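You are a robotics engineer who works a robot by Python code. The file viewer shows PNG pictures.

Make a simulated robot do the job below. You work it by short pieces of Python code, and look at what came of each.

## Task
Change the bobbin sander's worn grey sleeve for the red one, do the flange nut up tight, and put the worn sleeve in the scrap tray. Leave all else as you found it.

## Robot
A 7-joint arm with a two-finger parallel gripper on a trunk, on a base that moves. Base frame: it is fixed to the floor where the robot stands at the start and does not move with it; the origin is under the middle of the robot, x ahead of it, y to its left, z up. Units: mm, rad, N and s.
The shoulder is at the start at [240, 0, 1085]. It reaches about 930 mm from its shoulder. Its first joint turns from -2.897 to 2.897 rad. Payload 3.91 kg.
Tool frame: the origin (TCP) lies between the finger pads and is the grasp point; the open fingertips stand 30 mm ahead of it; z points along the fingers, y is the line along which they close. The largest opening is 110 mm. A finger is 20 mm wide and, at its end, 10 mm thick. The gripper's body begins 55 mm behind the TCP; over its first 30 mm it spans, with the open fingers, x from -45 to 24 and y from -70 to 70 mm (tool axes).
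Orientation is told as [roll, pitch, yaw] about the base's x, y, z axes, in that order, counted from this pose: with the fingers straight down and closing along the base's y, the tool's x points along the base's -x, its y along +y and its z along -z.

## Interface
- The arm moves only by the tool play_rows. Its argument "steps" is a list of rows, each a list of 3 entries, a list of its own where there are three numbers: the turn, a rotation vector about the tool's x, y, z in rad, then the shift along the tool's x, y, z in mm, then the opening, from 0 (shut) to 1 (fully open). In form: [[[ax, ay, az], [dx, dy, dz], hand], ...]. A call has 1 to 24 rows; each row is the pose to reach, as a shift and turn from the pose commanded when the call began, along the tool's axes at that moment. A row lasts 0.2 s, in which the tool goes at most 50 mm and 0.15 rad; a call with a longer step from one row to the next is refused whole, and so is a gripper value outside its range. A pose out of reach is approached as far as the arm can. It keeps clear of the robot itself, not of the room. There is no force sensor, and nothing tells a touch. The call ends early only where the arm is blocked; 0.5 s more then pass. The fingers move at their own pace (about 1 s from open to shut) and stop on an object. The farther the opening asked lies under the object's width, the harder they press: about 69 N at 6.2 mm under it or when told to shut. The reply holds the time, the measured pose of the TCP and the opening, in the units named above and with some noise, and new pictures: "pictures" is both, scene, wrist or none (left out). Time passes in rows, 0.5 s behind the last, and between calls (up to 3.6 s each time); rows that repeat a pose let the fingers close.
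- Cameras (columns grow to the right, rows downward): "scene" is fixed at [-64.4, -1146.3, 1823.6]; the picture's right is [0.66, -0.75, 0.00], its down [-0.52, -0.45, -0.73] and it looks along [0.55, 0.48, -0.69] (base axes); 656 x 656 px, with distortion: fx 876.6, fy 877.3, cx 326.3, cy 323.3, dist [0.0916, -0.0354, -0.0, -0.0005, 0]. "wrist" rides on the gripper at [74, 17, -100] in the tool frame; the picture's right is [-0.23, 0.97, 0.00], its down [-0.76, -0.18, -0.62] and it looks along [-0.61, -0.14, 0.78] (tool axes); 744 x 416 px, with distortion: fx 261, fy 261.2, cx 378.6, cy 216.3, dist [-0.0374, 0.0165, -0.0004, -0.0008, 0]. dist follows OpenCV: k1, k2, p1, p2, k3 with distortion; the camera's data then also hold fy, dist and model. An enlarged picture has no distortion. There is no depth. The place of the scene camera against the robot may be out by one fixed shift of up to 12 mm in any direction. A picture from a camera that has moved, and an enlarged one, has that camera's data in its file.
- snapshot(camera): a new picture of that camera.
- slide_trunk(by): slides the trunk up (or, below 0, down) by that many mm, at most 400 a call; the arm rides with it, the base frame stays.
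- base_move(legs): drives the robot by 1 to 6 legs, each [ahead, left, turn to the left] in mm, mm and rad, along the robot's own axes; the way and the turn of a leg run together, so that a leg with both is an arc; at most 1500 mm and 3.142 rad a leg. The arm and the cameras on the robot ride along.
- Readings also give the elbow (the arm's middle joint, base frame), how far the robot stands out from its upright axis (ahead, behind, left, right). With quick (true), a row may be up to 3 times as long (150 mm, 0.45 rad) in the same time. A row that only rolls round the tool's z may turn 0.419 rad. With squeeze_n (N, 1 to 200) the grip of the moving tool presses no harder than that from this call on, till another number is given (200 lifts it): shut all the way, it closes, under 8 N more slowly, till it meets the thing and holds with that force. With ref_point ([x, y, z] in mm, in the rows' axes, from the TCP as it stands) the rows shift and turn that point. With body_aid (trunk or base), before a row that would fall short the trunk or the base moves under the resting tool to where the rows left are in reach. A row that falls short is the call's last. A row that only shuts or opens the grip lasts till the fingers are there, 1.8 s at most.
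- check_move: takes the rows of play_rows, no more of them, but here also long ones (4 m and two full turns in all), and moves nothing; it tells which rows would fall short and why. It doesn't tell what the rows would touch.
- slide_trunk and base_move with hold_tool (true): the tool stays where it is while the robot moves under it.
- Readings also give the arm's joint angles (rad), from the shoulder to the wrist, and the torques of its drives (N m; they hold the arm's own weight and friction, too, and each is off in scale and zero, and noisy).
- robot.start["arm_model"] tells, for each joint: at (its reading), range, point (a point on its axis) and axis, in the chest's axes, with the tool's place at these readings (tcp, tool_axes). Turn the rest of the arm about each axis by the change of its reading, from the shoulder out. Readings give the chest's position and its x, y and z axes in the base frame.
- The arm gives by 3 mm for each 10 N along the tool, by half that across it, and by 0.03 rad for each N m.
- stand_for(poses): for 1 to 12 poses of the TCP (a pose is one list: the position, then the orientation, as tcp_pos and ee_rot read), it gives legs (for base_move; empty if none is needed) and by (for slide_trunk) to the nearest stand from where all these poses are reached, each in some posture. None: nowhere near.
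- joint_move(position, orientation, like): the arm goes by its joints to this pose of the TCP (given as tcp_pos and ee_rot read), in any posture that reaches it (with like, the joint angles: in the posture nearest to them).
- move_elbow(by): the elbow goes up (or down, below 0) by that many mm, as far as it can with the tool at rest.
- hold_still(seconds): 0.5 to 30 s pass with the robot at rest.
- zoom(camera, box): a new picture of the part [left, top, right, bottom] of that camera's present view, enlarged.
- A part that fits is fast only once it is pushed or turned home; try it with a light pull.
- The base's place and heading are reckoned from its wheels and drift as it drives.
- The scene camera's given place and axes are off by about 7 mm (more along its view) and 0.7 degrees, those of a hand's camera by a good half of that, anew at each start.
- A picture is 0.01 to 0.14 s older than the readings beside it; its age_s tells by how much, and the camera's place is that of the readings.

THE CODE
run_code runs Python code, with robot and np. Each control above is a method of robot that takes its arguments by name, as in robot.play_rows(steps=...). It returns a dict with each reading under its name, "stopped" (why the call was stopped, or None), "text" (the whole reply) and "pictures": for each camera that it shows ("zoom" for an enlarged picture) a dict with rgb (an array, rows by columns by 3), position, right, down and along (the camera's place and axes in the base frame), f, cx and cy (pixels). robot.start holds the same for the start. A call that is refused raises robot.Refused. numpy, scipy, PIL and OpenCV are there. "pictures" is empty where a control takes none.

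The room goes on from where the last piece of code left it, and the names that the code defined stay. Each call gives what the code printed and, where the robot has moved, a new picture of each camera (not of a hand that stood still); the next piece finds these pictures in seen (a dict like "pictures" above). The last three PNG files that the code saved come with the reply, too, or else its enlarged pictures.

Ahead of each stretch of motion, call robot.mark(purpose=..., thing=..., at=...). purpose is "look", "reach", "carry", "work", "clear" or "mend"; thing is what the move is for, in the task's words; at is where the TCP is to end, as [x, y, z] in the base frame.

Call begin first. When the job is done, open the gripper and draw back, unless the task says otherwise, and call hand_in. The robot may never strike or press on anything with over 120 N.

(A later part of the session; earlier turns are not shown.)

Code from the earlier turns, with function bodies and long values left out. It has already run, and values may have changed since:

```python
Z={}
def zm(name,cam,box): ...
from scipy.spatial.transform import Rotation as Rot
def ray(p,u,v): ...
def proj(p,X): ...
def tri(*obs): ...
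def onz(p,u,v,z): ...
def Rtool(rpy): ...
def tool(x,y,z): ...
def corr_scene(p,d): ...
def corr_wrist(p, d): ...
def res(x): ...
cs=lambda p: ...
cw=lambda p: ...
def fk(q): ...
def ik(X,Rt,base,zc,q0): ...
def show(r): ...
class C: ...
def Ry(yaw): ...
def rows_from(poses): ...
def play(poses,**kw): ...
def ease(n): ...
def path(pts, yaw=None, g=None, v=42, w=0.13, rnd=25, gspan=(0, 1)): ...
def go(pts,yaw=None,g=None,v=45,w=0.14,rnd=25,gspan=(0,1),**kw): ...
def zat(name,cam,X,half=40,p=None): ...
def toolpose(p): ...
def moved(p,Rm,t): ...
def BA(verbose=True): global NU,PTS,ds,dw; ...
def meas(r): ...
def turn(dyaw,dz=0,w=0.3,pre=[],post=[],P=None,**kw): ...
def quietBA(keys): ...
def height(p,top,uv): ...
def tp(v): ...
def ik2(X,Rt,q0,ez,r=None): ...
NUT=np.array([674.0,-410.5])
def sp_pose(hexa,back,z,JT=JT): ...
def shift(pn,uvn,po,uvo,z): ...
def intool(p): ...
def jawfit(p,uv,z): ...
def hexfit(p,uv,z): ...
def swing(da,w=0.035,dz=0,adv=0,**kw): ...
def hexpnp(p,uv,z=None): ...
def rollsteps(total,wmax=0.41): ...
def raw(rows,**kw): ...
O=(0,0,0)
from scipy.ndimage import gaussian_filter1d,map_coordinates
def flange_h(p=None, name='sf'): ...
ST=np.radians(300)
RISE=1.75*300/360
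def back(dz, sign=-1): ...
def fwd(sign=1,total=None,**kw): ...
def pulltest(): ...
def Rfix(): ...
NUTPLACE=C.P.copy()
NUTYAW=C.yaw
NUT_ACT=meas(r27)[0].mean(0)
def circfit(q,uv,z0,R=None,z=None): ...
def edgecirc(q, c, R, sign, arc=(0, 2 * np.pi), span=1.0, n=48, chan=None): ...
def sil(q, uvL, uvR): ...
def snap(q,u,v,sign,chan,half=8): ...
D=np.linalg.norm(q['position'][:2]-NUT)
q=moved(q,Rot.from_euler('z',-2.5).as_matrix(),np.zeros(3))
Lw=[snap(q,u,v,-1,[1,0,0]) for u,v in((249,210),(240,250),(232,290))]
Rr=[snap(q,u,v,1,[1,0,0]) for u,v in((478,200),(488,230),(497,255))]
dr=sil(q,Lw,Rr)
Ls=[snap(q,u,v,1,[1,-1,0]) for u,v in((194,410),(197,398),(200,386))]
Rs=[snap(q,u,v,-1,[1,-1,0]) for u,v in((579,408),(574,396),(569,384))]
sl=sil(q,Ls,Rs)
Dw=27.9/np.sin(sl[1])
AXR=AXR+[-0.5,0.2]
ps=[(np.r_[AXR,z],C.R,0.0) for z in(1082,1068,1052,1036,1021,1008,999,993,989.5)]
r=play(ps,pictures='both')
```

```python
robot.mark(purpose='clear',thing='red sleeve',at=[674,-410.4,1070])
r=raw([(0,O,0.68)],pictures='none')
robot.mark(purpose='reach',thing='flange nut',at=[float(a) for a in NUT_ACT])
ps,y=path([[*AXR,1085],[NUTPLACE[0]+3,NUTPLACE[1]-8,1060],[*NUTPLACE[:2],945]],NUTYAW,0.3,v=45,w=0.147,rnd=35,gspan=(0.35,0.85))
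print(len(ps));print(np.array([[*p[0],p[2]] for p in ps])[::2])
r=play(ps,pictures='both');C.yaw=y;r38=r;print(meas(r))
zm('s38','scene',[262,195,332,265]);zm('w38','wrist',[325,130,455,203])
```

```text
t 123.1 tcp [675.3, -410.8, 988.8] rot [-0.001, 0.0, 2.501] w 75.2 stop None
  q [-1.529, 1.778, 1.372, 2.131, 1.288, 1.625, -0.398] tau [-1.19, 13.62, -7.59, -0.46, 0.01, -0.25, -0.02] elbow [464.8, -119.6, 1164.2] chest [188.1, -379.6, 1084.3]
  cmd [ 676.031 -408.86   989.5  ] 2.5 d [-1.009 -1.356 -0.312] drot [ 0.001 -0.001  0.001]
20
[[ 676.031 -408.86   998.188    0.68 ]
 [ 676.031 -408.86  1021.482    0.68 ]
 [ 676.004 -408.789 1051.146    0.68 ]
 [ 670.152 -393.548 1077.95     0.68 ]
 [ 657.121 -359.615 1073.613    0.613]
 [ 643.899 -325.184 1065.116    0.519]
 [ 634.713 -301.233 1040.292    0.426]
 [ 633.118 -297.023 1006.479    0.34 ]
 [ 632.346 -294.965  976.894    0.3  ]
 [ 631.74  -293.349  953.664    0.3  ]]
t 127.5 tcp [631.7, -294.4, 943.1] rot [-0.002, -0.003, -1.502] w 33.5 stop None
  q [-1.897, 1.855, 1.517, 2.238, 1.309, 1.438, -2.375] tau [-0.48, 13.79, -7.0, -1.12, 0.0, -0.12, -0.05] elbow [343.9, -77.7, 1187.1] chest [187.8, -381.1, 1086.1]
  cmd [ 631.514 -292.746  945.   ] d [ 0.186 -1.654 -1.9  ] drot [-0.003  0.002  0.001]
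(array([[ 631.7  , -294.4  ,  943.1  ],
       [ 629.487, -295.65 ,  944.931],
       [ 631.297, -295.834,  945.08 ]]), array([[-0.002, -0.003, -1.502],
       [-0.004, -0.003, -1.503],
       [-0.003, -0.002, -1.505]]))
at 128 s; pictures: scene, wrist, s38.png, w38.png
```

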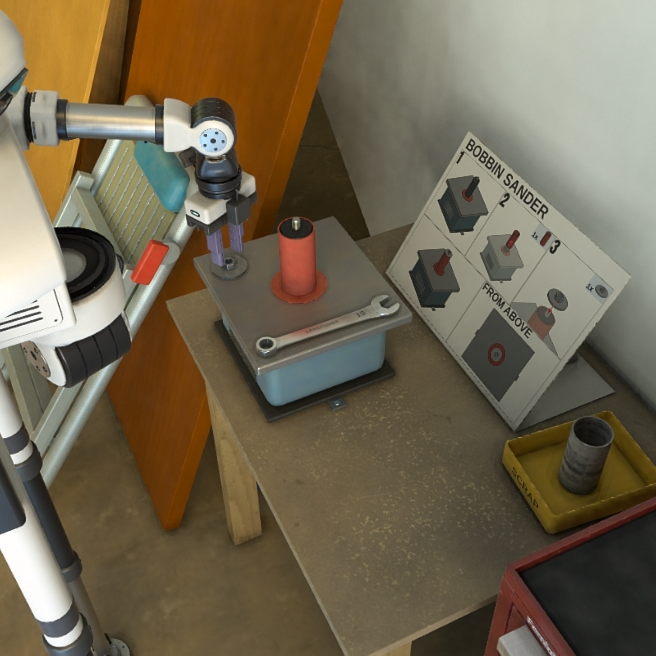

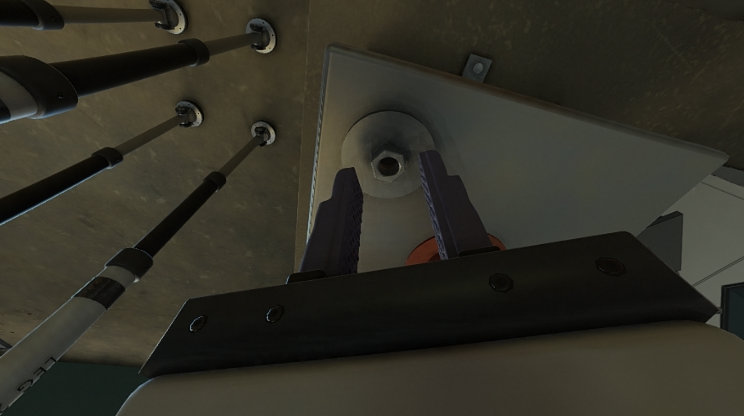

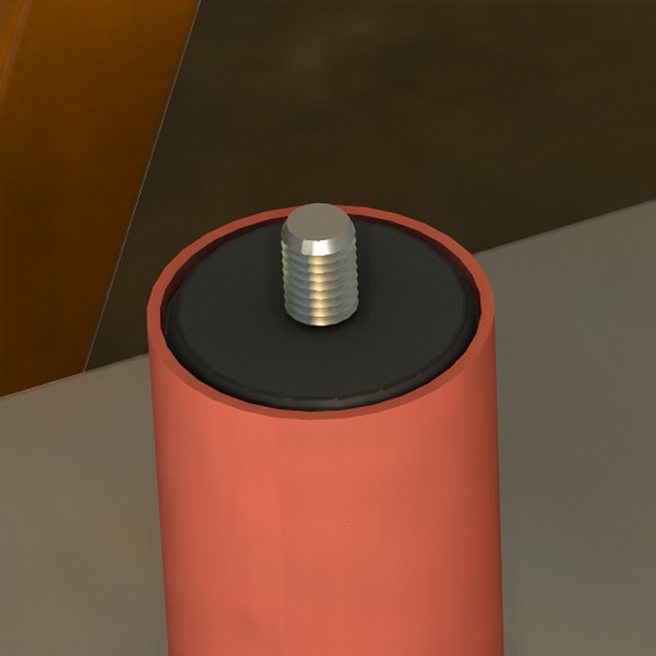

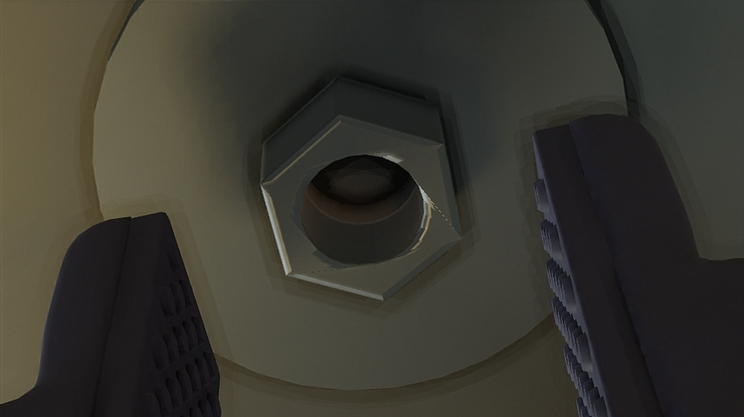

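```python
X,a,e=hexpnp(Z['w38'],[(339,115),(444,144),(460,240),(382,300),(286,274),(261,183)]);print(X,a,e)
Pg=C.P+C.R@[X[0],X[1],0]+[0,0,-(X[2]+9.4-31.2)];print(Pg)
ps,y=path([Pg],g=0.26,v=10)
r=play(ps+[(ps[-1][0],ps[-1][1],0.0)],squeeze_n=35,pictures='both');r39=r;print(meas(r))
zm('w39','wrist',[325,140,455,213])
```

```text
[-0.401 -0.234 40.992] 0.39248152014436855 0.9990971038108114
[ 631.307 -293.162  925.808]
t 129.8 tcp [630.6, -292.9, 925.0] rot [-0.003, -0.001, -1.504] w 18.5 stop None
  q [-1.888, 1.829, 1.562, 2.248, 1.361, 1.419, -2.388] tau [-0.31, 12.99, -6.91, -0.16, -0.01, -0.12, -0.01] elbow [346.4, -77.3, 1178.2] chest [187.9, -381.1, 1086.4]
  cmd [ 631.307 -293.162  925.808] d [-0.707  0.262 -0.808] drot [-0.001  0.003 -0.001]
(array([[ 630.6  , -292.9  ,  925.   ],
       [ 629.615, -295.428,  925.653],
       [ 632.555, -296.64 ,  924.966]]), array([[-0.003, -0.001, -1.504],
       [-0.003,  0.   , -1.504],
       [-0.003,  0.001, -1.505]]))
at 130 s; pictures: scene, wrist, w39.png
```

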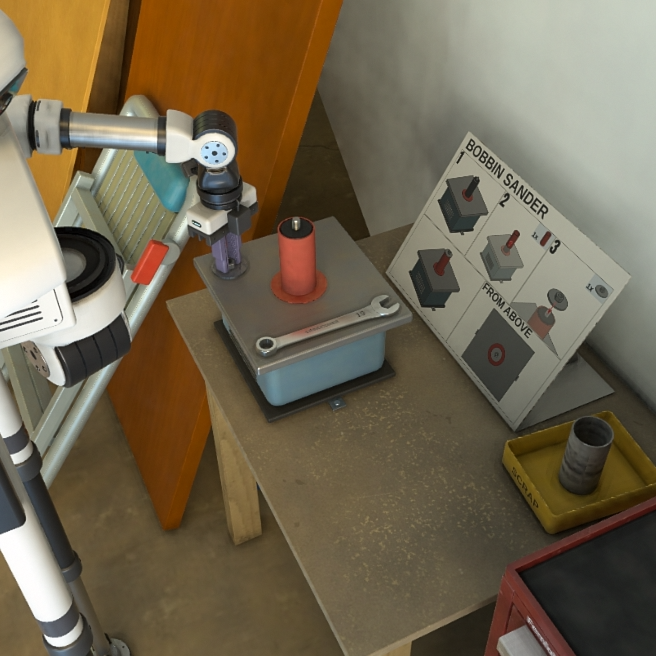

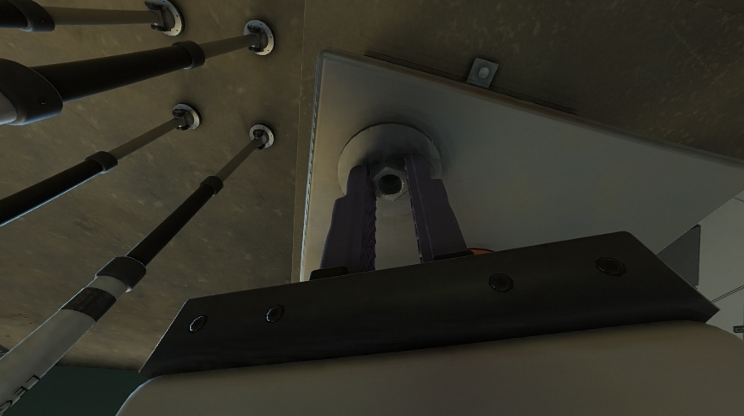

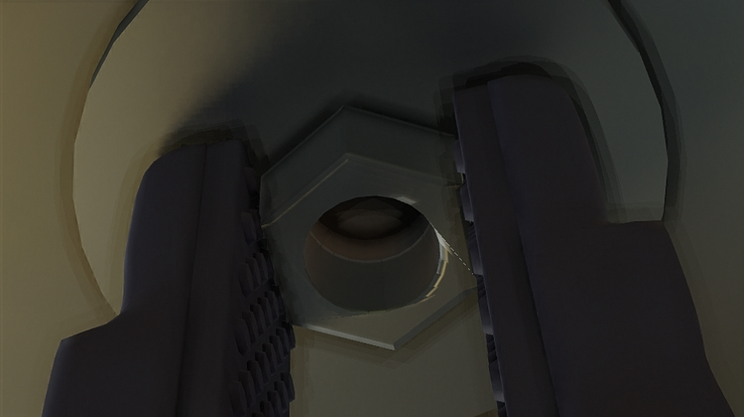

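```python
robot.mark(purpose='carry',thing='flange nut',at=[674,-410.4,1047])
AXN=np.array([675.0,-407.6])
ps,y=path([[C.P[0],C.P[1],1075],[AXN[0]-2,AXN[1]+4,1085],[*AXN,1061]],v=38,rnd=25)
r=play(ps,pictures='both');r40=r;print(meas(r))
zm('w40','wrist',[310,100,470,210]);zm('s40','scene',[262,180,332,250]);zm('w40b','wrist',[320,45,450,150])
```

```text
t 132.3 tcp [674.7, -411.2, 1061.4] rot [-0.001, -0.001, -1.504] w 18.5 stop None
  q [-1.555, 1.96, 1.285, 2.044, 1.094, 1.63, -2.604] tau [-0.72, 12.84, -6.81, -2.1, 0.15, -0.22, -0.01] elbow [447.5, -133.1, 1232.0] chest [187.6, -380.5, 1084.3]
  cmd [ 675.  -407.6 1061. ] d [-0.3 -3.6  0.4] drot [-0.001  0.001 -0.001]
(array([[ 674.7  , -411.2  , 1061.4  ],
       [ 674.417, -410.747, 1062.531],
       [ 677.115, -411.374, 1062.772]]), array([[-0.001, -0.001, -1.504],
       [-0.002, -0.001, -1.504],
       [-0.002,  0.001, -1.504]]))
at 132 s; pictures: scene, wrist, w40.png, s40.png, w40b.png
```

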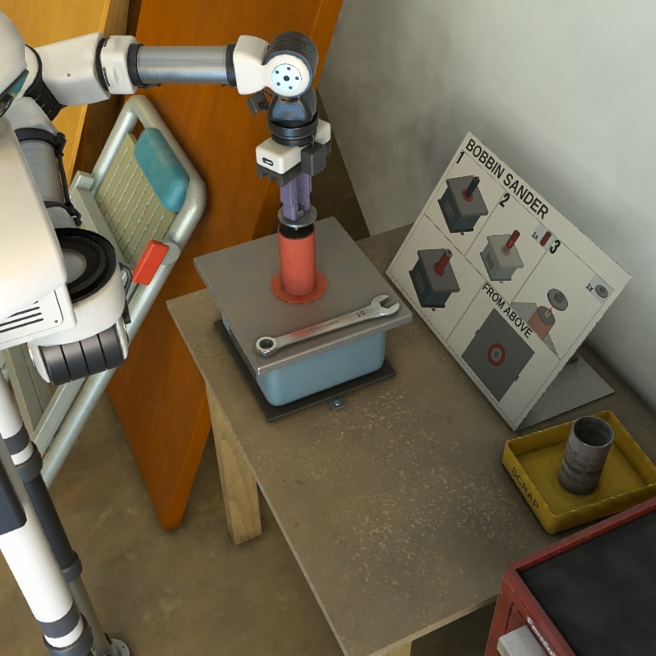

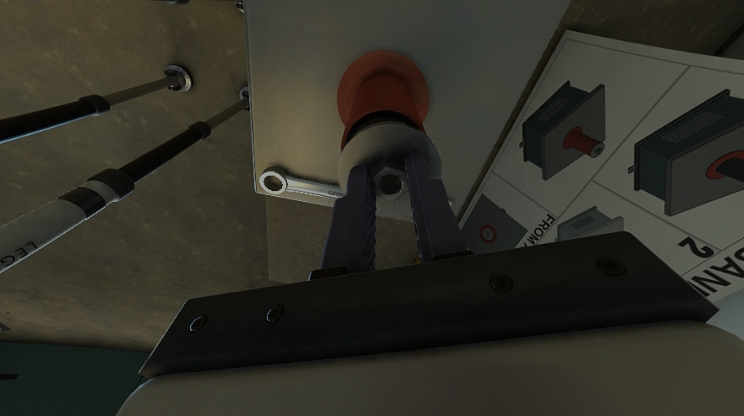

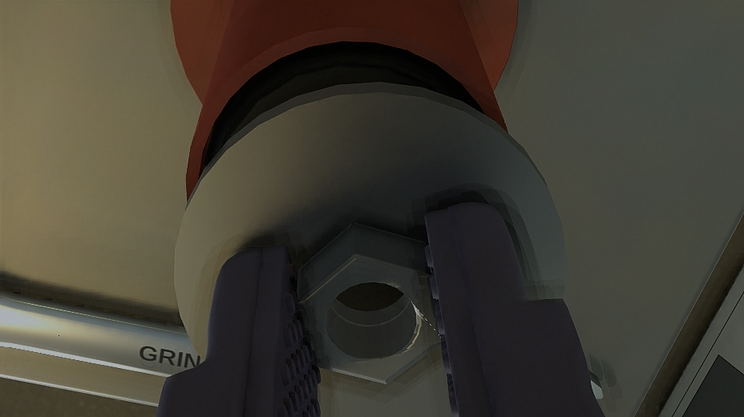

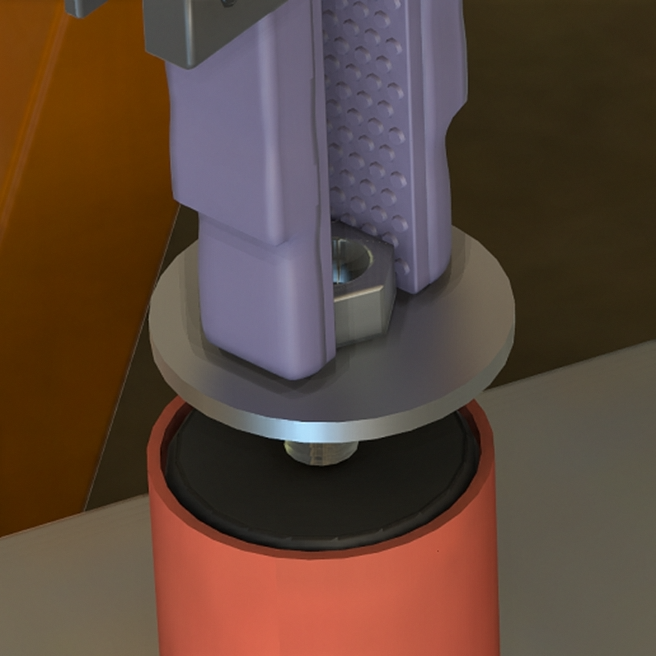

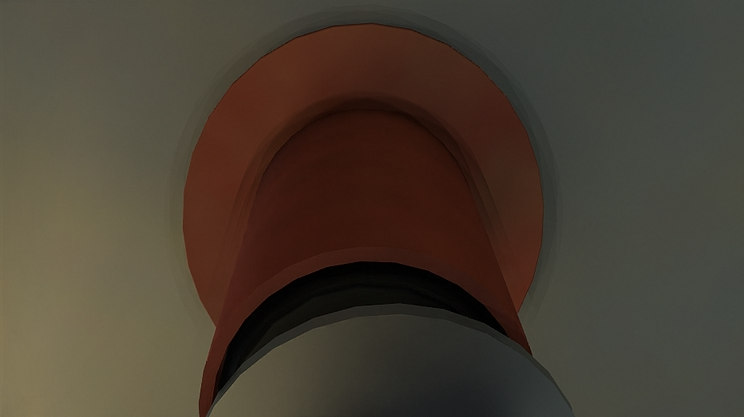

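```python
q=cs(Z['s40']);D=np.linalg.norm(q['position'][:2]-NUT)
fl=sil(q,[(149,325)],[(515,312)]);sv=sil(q,[snap(q,152,v,1,[1,0,0]) for v in(540,560,580)],[snap(q,497,v,-1,[1,0,0]) for v in(500,540,580)])
a_s=(fl[0]-sv[0])*D;print('scene: nut left of sleeve',a_s,np.sin(fl[1])*D,np.sin(sv[1])*D,np.degrees(sv[0]))
pt=intool(Z['w40'])
uv=np.array([(350,42),(270,66),(215,121),(204,150),(430,59),(470,92),(300,51),(400,48)],float)
x,e=circfit(pt,uv,57,R=25.6,z=57.2);uv=edgecirc(pt,x,25.6,1,chan=[1,0,0],arc=(-1.0,1.0),n=30);xs,e=circfit(pt,uv,57,R=25.6,z=57.2);print('sleeve',xs,e)
print('hex',hexpnp(Z['w39'],[(347,153),(461,184),(477,287),(394,349),(262,225)]))
uv=np.array([(372,94),(174,265),(300,107),(450,108),(565,250),(200,190),(530,165)],float);print('flange',circfit(pt,uv,31,R=29.1))
pb=intool(Z['w40b']);uv=np.array([(372,23),(183,215),(543,205),(230,88),(500,90),(200,298),(525,295)],float);x,e=circfit(pb,uv,170,z=170.5);print('insert',x,e)
```

```text
scene: nut left of sleeve -2.8078387797309405 28.968652408187054 27.708079439479285 44.412065511708576
sleeve [ 1.866 -1.759 57.2   25.6  ] 0.11
hex (array([-1.602, -0.138, 23.05 ]), np.float64(0.6274327432495532), np.float64(2.344841316092129))
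flange (array([-1.619, -0.057, 32.296, 29.1  ]), np.float64(0.25))
insert [  0.526  -1.732 170.5    44.842] 0.16
at 132 s; pictures: none, as the robot has not moved
```

```python
AXN=AXN+[-1.6,2.4]
ps=[(np.r_[AXN,z],C.R,0.0) for z in(1060,1058,1055.5,1053,1050,1047,1044.5)]
r=play(ps,pictures='both');r41=r;print(meas(r));print(flange_h())
zm('w41','wrist',[325,140,455,213])
```

```text
t 134.1 tcp [672.9, -407.8, 1055.2] rot [0.005, -0.008, -1.506] w 18.5 stop None
  q [-1.567, 1.934, 1.29, 2.066, 1.121, 1.623, -2.609] tau [-0.61, 8.6, 0.62, 1.92, -0.14, -0.36, 0.01] elbow [440.4, -131.4, 1222.8] chest [186.6, -379.9, 1085.1]
  cmd [ 673.4 -405.2 1044.5] d [-0.5 -2.6 10.7] drot [-0.008 -0.006 -0.003]
(array([[ 672.9  , -407.8  , 1055.2  ],
       [ 672.049, -406.375, 1054.602],
       [ 673.695, -407.285, 1055.917]]), array([[ 0.005, -0.008, -1.506],
       [ 0.007, -0.006, -1.503],
       [ 0.006, -0.006, -1.503]]))
(np.float64(1022.5), np.float64(1026.5))
at 134 s; pictures: scene, wrist, sf.png, w41.png
```

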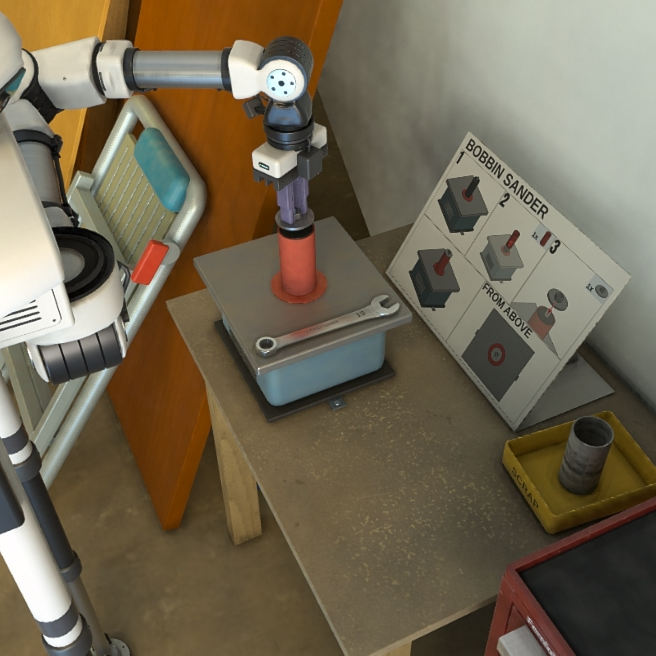

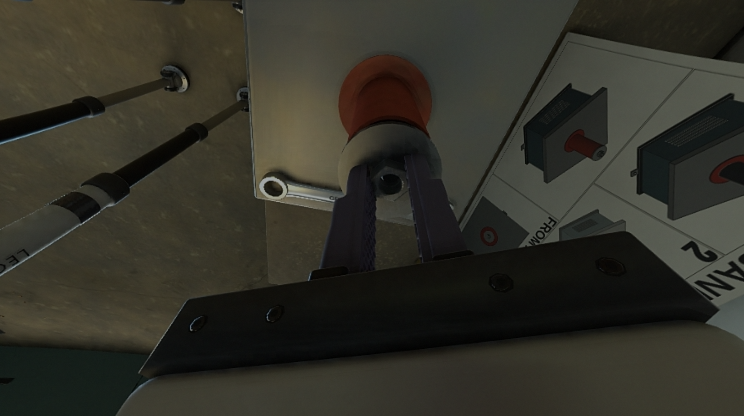

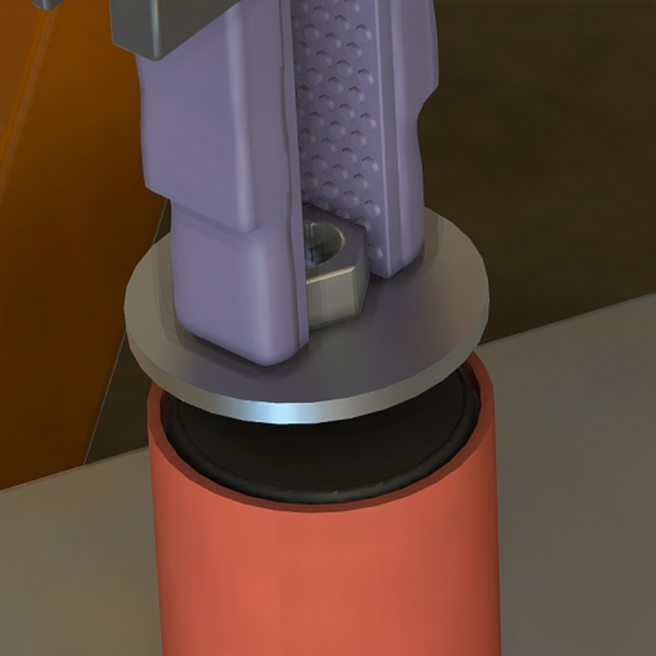

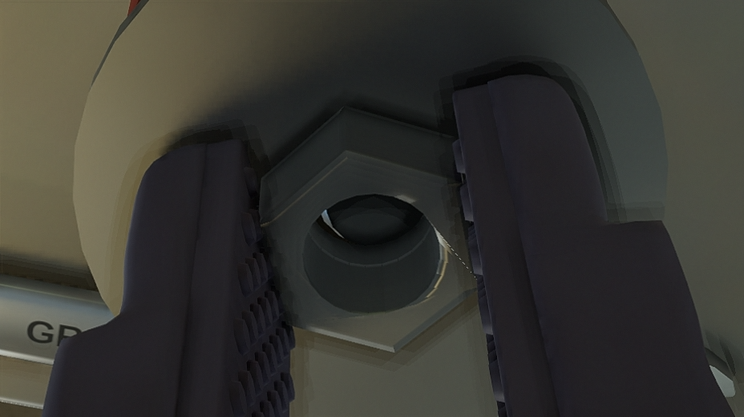

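```python
def nutoff(tag):
    p=zm('s'+tag,'scene',[262,180,332,250]);w=zm('w'+tag,'wrist',[310,100,470,210]);return p,w
p,w=nutoff('41a')
```

```text
at 134 s; pictures: s41a.png, w41a.png
```

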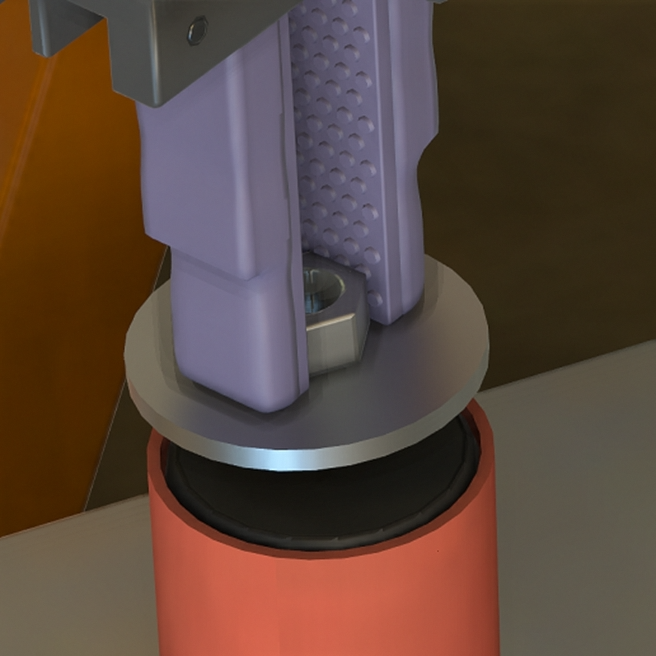

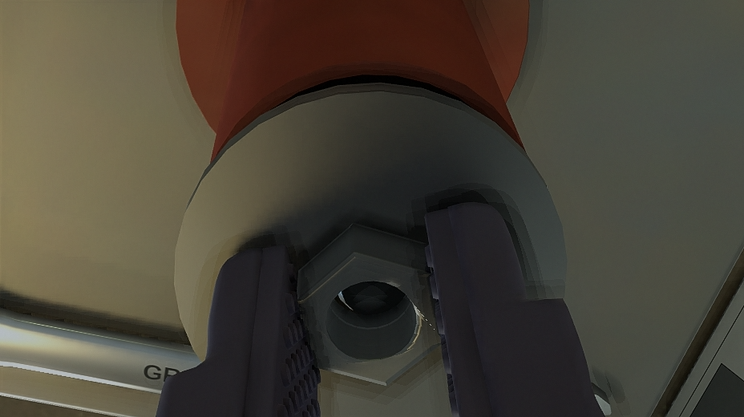

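```python
q=cs(Z['s41a'])
# flange: lower rim on the near side (z = stud top) and the side extremes
print('flange top',circfit(q,[(124,358),(489,345),(307,449),(200,427),(420,422),(150,296),(460,286)],1025.5,R=29.1))
print('flange top z fixed',circfit(q,[(124,358),(489,345),(307,449),(200,427),(420,422),(150,296),(460,286)],1025.5,z=1025.3))
q0=cs(Z['s_nut']);print('seated flange',circfit(q0,[(120,338),(542,325),(325,463),(330,206),(190,435),(470,426)],1008.7,z=1008.7))
print('stud top',onz(cs(Z['s38']),318,222,1021.6))
pt=intool(Z['w41a']);Pm,Rm_=meas(r41);print(Pm.mean(0))
ZZ=50.3
uv=np.array([(370,75),(310,88),(430,84),(275,105),(465,100)],float)
print('sleeve inner',circfit(pt,uv,ZZ,R=25.6,z=ZZ))
w=zm('w41b','wrist',[320,45,450,150]);pb=intool(w)
x=np.array([0,0,163.5]);uv=edgecirc(pb,x,44.8,-1,chan=[1,-1,0],arc=(-1.9,1.9),span=4,n=40);xi,e=circfit(pb,uv,163,z=163.7);print('insert',xi,e,len(uv))
Rw=Rtool(Rm_.mean(0));up=Rw.T@[0,0,1];print('stud tip in tool',xi[:3]+up*(1021.6-891.5))
```

```text
flange top (array([ 693.945, -388.402, 1003.562,   29.1  ]), np.float64(0.91))
flange top z fixed (array([ 673.364, -408.616, 1025.3  ,   28.309]), np.float64(0.9))
seated flange (array([ 673.889, -410.249, 1008.7  ,   28.813]), np.float64(0.27))
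stud top [ 673.667 -410.559 1021.6  ]
[ 672.881 -407.154 1055.24 ]
sleeve inner (array([-1.495,  0.677, 50.3  , 25.6  ]), np.float64(0.19))
insert [ -2.461  -0.473 163.7    44.933] 0.16 40
stud tip in tool [-3.296  0.303 33.605]
at 134 s; pictures: w41b.png
```

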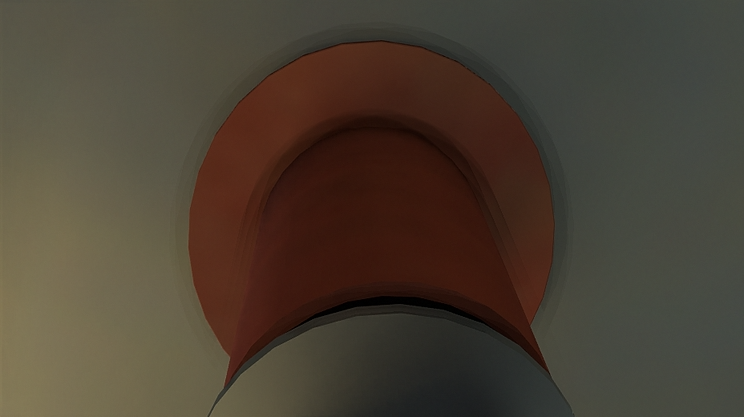

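```python
robot.mark(purpose='mend',thing='flange nut',at=[674,-410.4,1047])
AXN2=AXN+[0.5,-1.4]
r=play([(np.r_[AXN,1052],C.R,0.0),(np.r_[AXN,1058],C.R,0.0),(np.r_[AXN2,1058],C.R,0.0)],pictures='both');AXN=AXN2;r42=r;print(meas(r))
p,w=nutoff('42')
def nut_xy(p,w,r):
    q=cs(p);pt=intool(w);Pm,Rm_=meas(r);zt=Pm.mean(0)[2]
    xs,e=circfit(pt,edgecirc(pt,[-1,0,zt-1004.8],25.6,1,chan=[1,0,0],arc=(-0.7,0.7),span=3,n=24),zt-1004.8,R=25.6,z=zt-1004.8)
    print('sleeve in tool',xs,e)
nut_xy(p,w,r)
```

```text
t 135.0 tcp [671.4, -409.4, 1056.9] rot [-0.002, 0.002, -1.505] w 18.5 stop None
  q [-1.562, 1.944, 1.286, 2.063, 1.107, 1.63, -2.611] tau [-0.65, 13.48, -7.35, -1.73, -0.02, -0.2, -0.1] elbow [443.5, -129.0, 1226.1] chest [188.5, -380.8, 1085.4]
  cmd [ 673.9 -406.6 1058. ] d [-2.5 -2.8 -1.1] drot [ 0.002  0.002 -0.002]
(array([[ 671.4  , -409.4  , 1056.9  ],
       [ 671.87 , -409.577, 1057.549],
       [ 672.989, -410.288, 1057.685]]), array([[-0.002,  0.002, -1.505],
       [-0.002, -0.   , -1.505],
       [-0.002,  0.001, -1.505]]))
sleeve in tool [ 0.485  1.056 52.578 25.6  ] 1.71
at 135 s; pictures: scene, wrist, s42.png, w42.png
```

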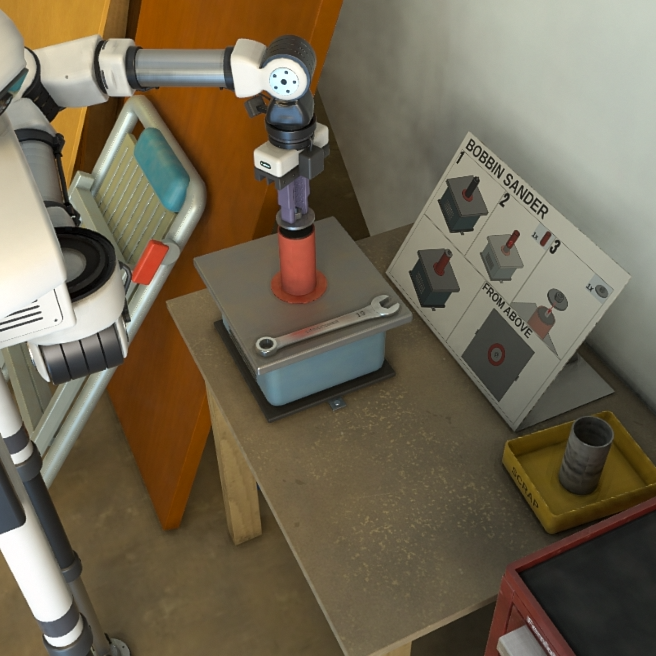

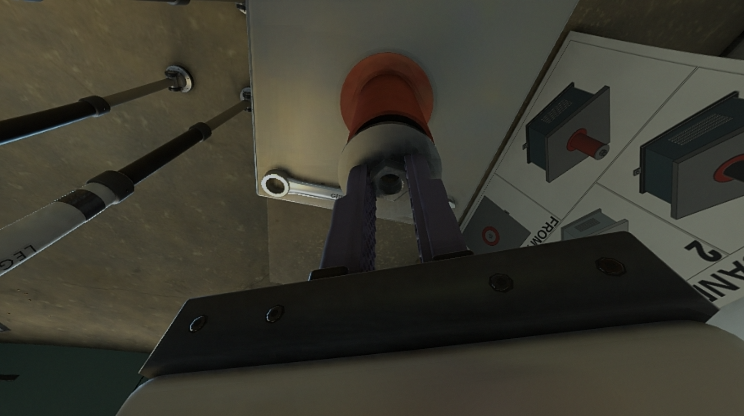

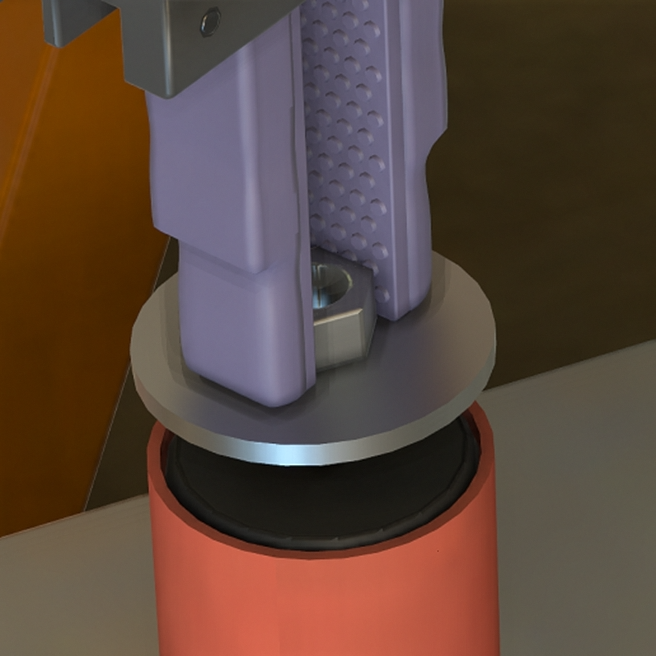

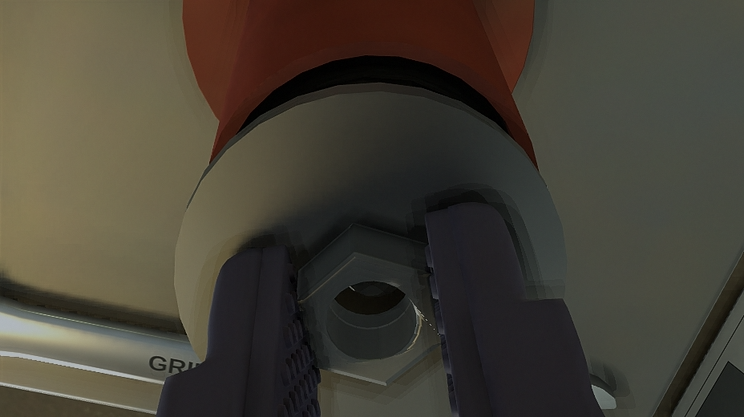

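```python
def offs(p,w,flL,flR,sleeve_uv,zt):
    q=cs(p);D=np.linalg.norm(q['position'][:2]-NUT)
    fl=sil(q,[flL],[flR]);q0=cs(Z['s_nut']);f0=sil(q0,[(120,338)],[(542,325)]);a=(fl[0]-f0[0])*D
    pt=intool(w);xs,e=circfit(pt,sleeve_uv,zt-1004.8,R=25.6,z=zt-1004.8)
    print('scene left',a,'sleeve in tool',xs,e)
    return a,xs
a,xs=offs(p,w,(131,352),(496,339),[(372,55),(300,72),(243,120),(440,68),(490,102),(519,140),(265,97)],1057.4)
# nut minus stud: along tool y from the wrist, across the view from the scene
ty=Ry(C.yaw)[:2,1];ls=np.array([-0.70,0.714])
d=np.linalg.solve(np.array([ty,ls]),[-0.1-xs[1],a]);print('nut - stud',d)
```

```text
scene left 0.6548119528982949 sleeve in tool [ 0.562  1.496 52.6   25.6  ] 0.33
nut - stud [-1.559 -0.611]
at 135 s; pictures: none, as the robot has not moved
```

```python
AXN=np.array([675.1,-406.4])
r=play([(np.r_[AXN,z],C.R,0.0) for z in(1058,1057,1055,1052)],pictures='both');r43=r;print(meas(r));print(flange_h())
p,w=nutoff('43')
```

```text
t 136.3 tcp [673.7, -408.5, 1052.4] rot [-0.002, 0.002, -1.505] w 18.5 stop None
  q [-1.56, 1.939, 1.3, 2.065, 1.119, 1.621, -2.611] tau [-0.3, 13.0, -7.15, -1.9, 0.1, -0.22, -0.08] elbow [444.4, -129.7, 1223.4] chest [188.4, -380.7, 1085.6]
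  cmd [ 675.1 -406.4 1052. ] d [-1.4 -2.1  0.4] drot [ 0.002  0.002 -0.002]
(array([[ 673.7  , -408.5  , 1052.4  ],
       [ 673.808, -408.67 , 1052.006],
       [ 675.01 , -409.625, 1051.785]]), array([[-0.002,  0.002, -1.505],
       [-0.001,  0.001, -1.504],
       [-0.002, -0.001, -1.504]]))
(np.float64(1019.3), np.float64(1023.4))
at 136 s; pictures: scene, wrist, sf.png, s43.png, w43.png
```

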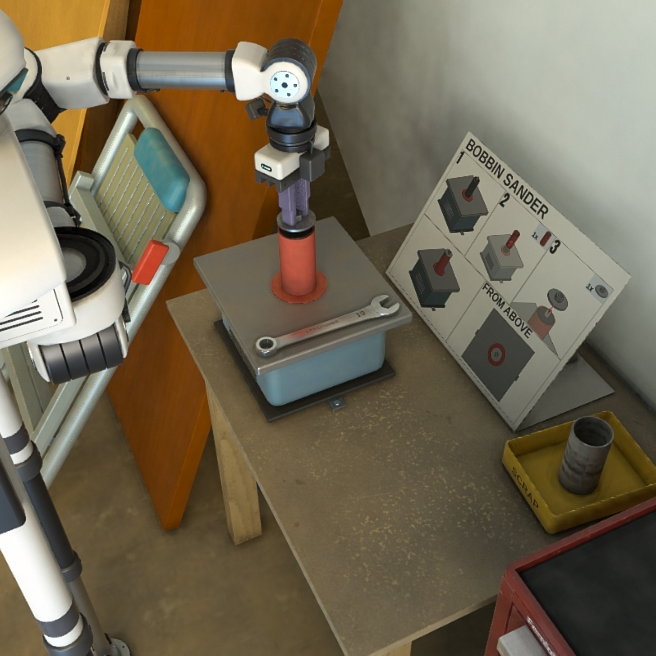

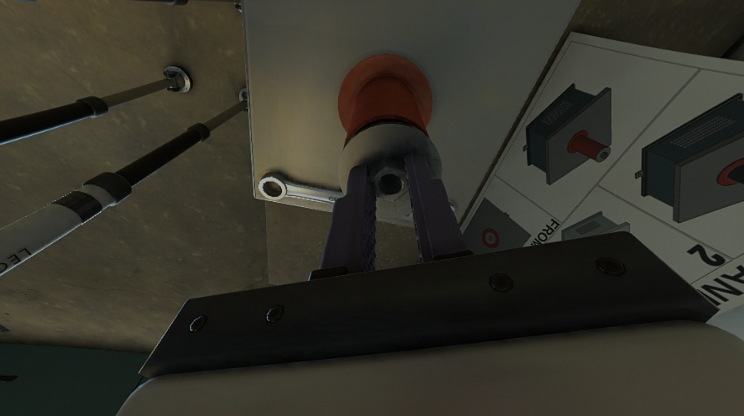

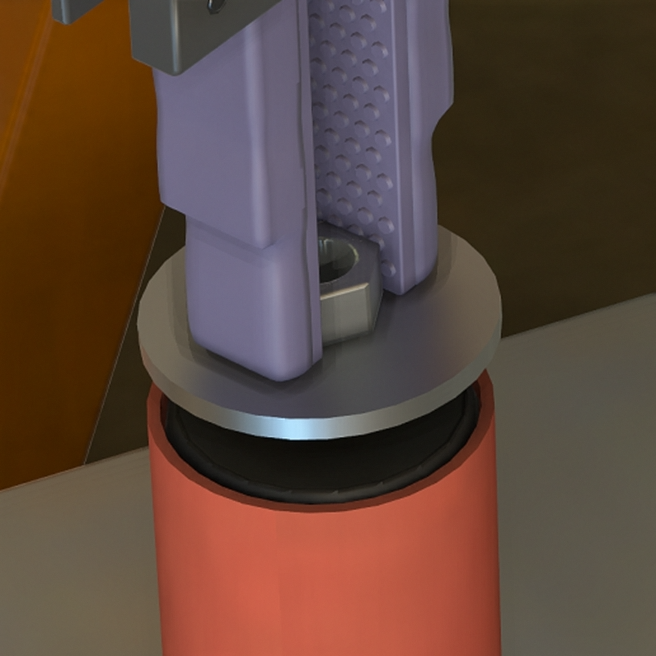

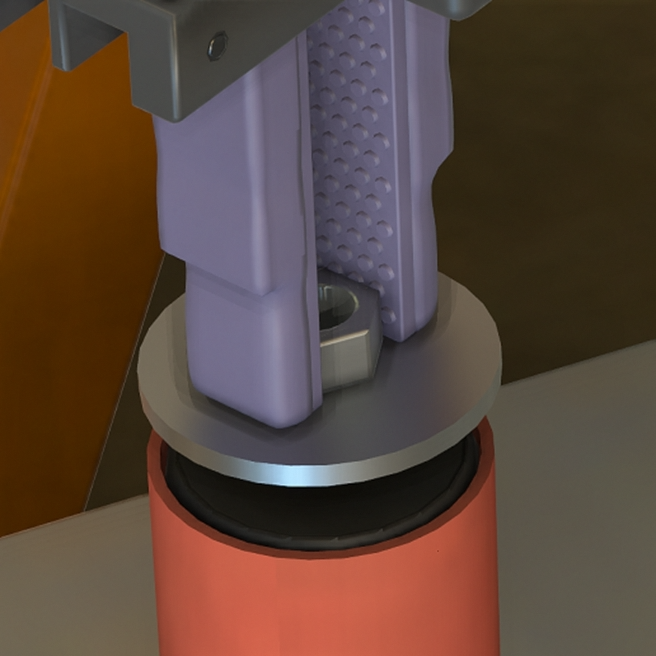

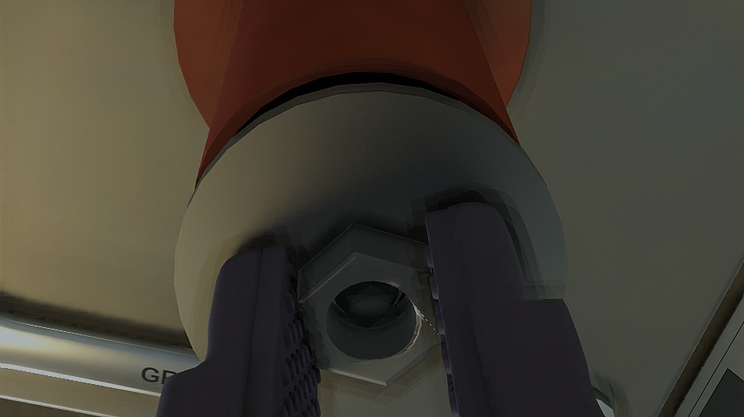

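```python
robot.mark(purpose='work',thing='flange nut',at=[674,-410.4,1039])
AXN=np.array([675.0,-407.0])
r=play([(np.r_[AXN,z],C.R,0.0) for z in(1049,1046,1042.7)],pictures='none');print(flange_h())
```

```text
t 137.1 tcp [672.7, -408.3, 1045.8] rot [-0.004, 0.004, -1.505] w 18.5 stop None
  q [-1.557, 1.934, 1.314, 2.073, 1.129, 1.613, -2.616] tau [0.26, 12.83, -5.53, -1.85, 0.09, -0.75, -0.14] elbow [448.2, -128.6, 1222.7] chest [188.0, -380.7, 1085.8]
  cmd [ 675.  -407.  1042.7] d [-2.3 -1.3  3.1] drot [ 0.004  0.004 -0.002]
(np.float64(1011.7), np.float64(1015.8))
at 137 s; pictures: scene, wrist, sf.png
```

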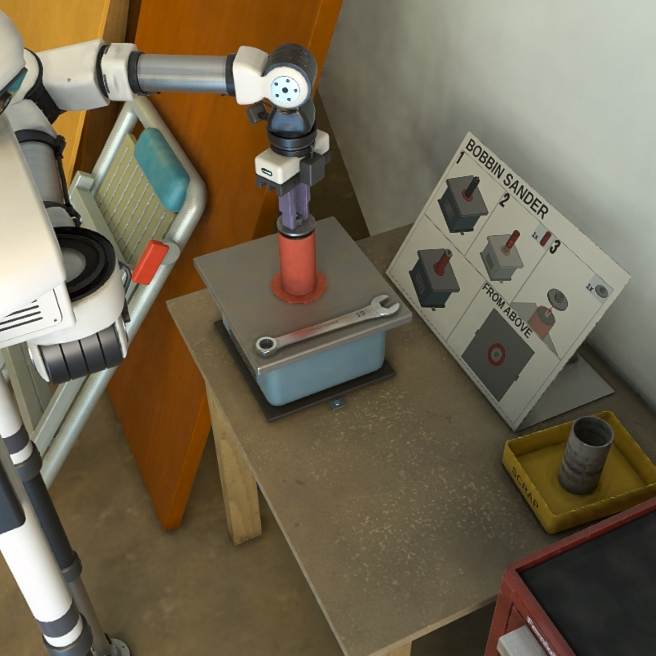

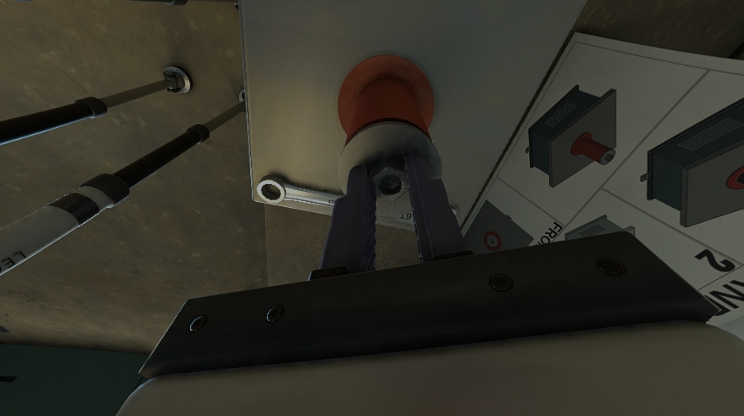

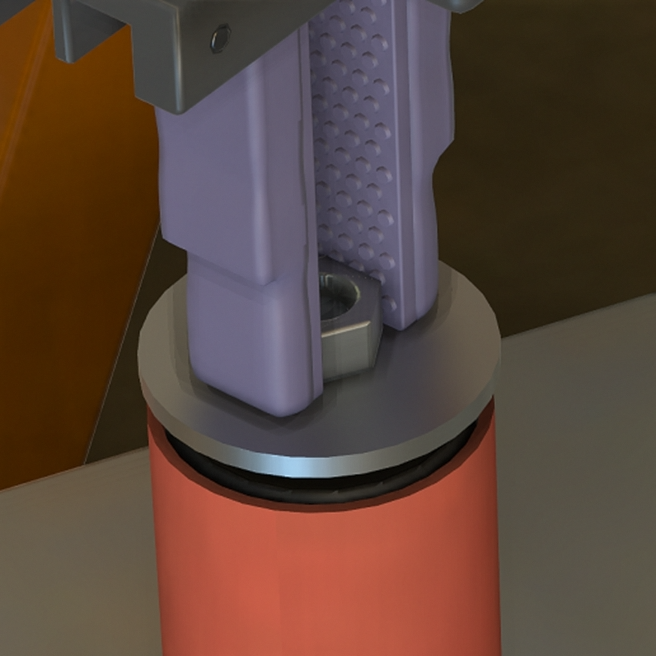

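```python
r=raw([(-x,O,0.0) for x in rollsteps(ST)],pictures='none');HT=[1015.8,flange_h()[1]];print(HT)
r=raw([(0,(0,0,-(1046.8-C.P[2])),0.0)],pictures='none');print('after pull',flange_h())
```

```text
t 140.4 tcp [673.3, -409.2, 1043.1] rot [-0.002, 0.005, -0.455] w 18.5 stop None
  q [-1.517, 1.801, 1.244, 2.075, 1.203, 1.738, 2.562] tau [-0.19, 13.25, -6.63, -1.86, 0.77, -0.57, 0.07] elbow [462.7, -124.2, 1178.8] chest [188.3, -379.7, 1084.6]
  cmd [ 675.  -407.  1042.7] -0.456 d [-1.927 -1.834  0.987] drot [0.    0.005 0.001]
[1015.8, np.float64(1014.4)]
t 140.7 tcp [673.4, -409.2, 1043.1] rot [-0.002, 0.008, -0.454] w 18.5 stop None
  q [-1.517, 1.801, 1.243, 2.073, 1.201, 1.74, 2.562] tau [-0.05, 16.16, -10.11, -3.87, 0.77, -0.55, 0.05] elbow [462.7, -124.2, 1178.8] chest [188.8, -379.8, 1084.3]
  cmd [ 675.  -407.  1046.8] -0.456 d [-1.62  -1.745 -3.148] drot [0.002 0.008 0.002]
after pull (np.float64(1010.3), np.float64(1014.4))
at 141 s; pictures: scene, wrist, sf.png
```

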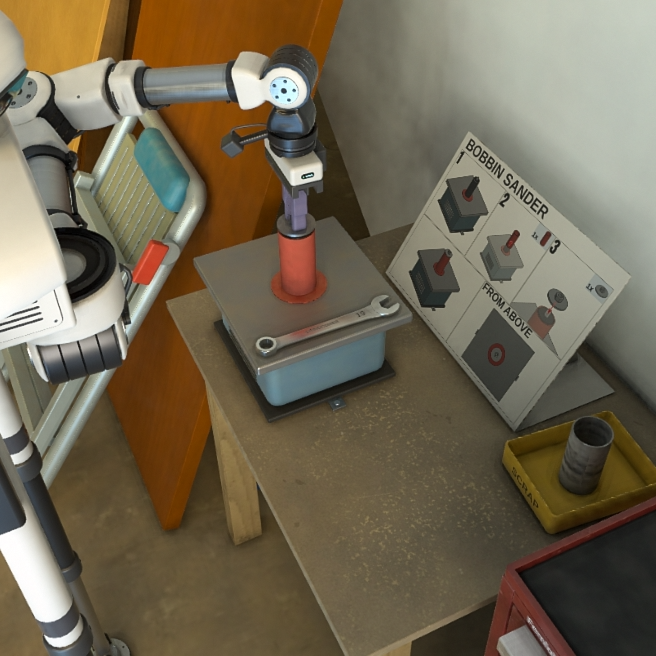

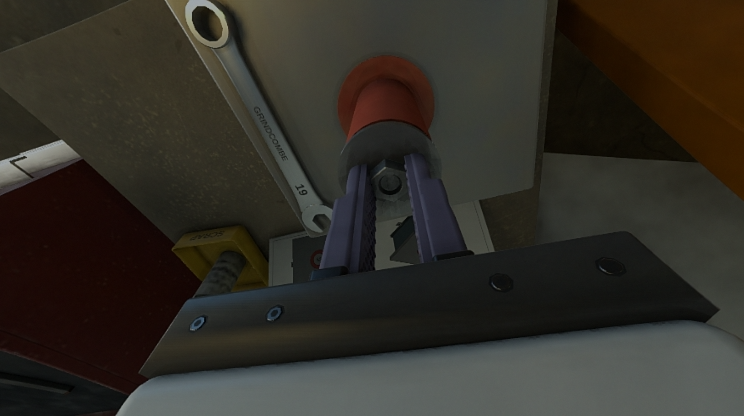

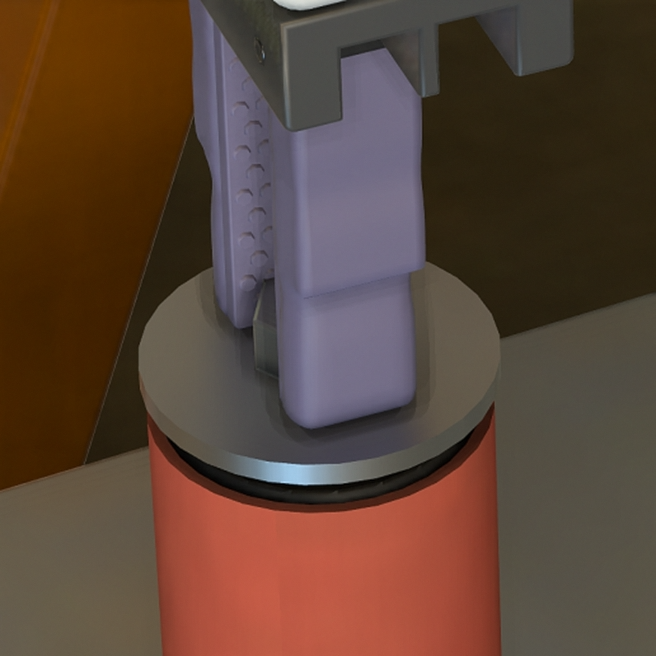

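```python
def back2(Pn):
    d=C.R.T@(np.array(Pn)-C.P);a=rollsteps(ST-0.14)+0.14
    return raw([(0,O,0.28),(0.14,d,0.28)]+[(x,d,0.28) for x in a],pictures='none')
AXN=np.array([674.7,-407.7])
for i in range(3):
    back2([*AXN,HT[-1]+31.7]);r=fwd(-1)
    HT.append(flange_h()[1]);print('heights',HT)
    if abs(HT[-1]-HT[-2]+RISE)>0.45 or r['stopped']:break
zm('w44','wrist',[325,140,455,213])
```

```text
t 144.8 tcp [672.1, -410.0, 1046.0] rot [-0.001, -0.001, -1.501] w 30.3 stop None
  q [-1.566, 1.953, 1.319, 2.077, 1.115, 1.59, -2.609] tau [-0.87, 13.2, -6.86, -2.19, -0.01, -0.09, -0.05] elbow [444.9, -128.3, 1230.0] chest [188.6, -379.7, 1085.0]
  cmd [ 674.7 -407.7 1046.1] 4.78 d [-2.191 -1.91  -0.253] drot [-0.001  0.001  0.002]
t 149.3 tcp [673.2, -408.7, 1045.4] rot [0.0, 0.0, -0.456] w 18.3 stop None
  q [-1.518, 1.799, 1.243, 2.079, 1.208, 1.735, 2.564] tau [-0.72, 15.33, -9.22, -2.32, 0.13, -0.23, -0.1] elbow [463.4, -120.6, 1180.0] chest [189.0, -379.5, 1084.9]
  cmd [ 674.7 -407.7 1046.1] -0.456 d [-1.29  -0.988 -1.554] drot [0. 0. 0.]
heights [1015.8, np.float64(1014.4), np.float64(1012.9)]
t 154.0 tcp [672.5, -408.6, 1045.3] rot [0.0, -0.004, -1.502] w 30.1 stop None
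  q [-1.567, 1.951, 1.323, 2.077, 1.119, 1.588, -2.609] tau [-0.8, 12.66, -6.9, -1.69, 0.1, -0.21, -0.05] elbow [444.7, -131.3, 1227.5] chest [187.6, -380.6, 1085.8]
  cmd [ 674.7 -407.7 1044.6] 4.78 d [-2.139 -1.116  0.424] drot [-0.004 -0.     0.001]
t 158.3 tcp [672.8, -408.5, 1042.9] rot [-0.002, 0.008, -0.456] w 18.4 stop None
  q [-1.522, 1.813, 1.251, 2.073, 1.194, 1.726, 2.571] tau [-2.21, 13.88, -7.09, -2.68, 1.26, 0.06, 0.07] elbow [462.3, -122.5, 1180.8] chest [188.2, -379.4, 1084.7]
  cmd [ 674.7 -407.7 1044.6] -0.456 d [-1.852 -0.452 -1.005] drot [0.002 0.008 0.   ]
heights [1015.8, np.float64(1014.4), np.float64(1012.9), np.float64(1011.4)]
t 162.4 tcp [674.0, -410.2, 1043.0] rot [-0.003, -0.001, -1.501] w 30.5 stop None
  q [-1.566, 1.963, 1.33, 2.075, 1.11, 1.58, -2.604] tau [-1.01, 12.81, -6.81, -1.89, 0.1, -0.19, 0.01] elbow [443.6, -133.6, 1226.7] chest [188.4, -380.3, 1083.9]
  cmd [ 674.7 -407.7 1043.1] 4.78 d [-1.022 -2.225 -0.194] drot [-0.001  0.003  0.002]
t 166.9 tcp [674.6, -409.7, 1040.8] rot [0.002, -0.002, -0.455] w 18.6 stop None
  q [-1.504, 1.761, 1.227, 2.082, 1.234, 1.768, 2.548] tau [-0.68, 15.75, -9.59, -2.0, 0.13, -0.24, -0.16] elbow [470.0, -120.1, 1163.7] chest [189.6, -379.6, 1083.6]
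  cmd [ 674.7 -407.7 1043.1] -0.456 d [-0.107 -1.773 -2.49 ] drot [ 0.001 -0.003  0.001]
heights [1015.8, np.float64(1014.4), np.float64(1012.9), np.float64(1011.4), np.float64(1010.0)]
at 167 s; pictures: scene, wrist, sf.png, w44.png
```

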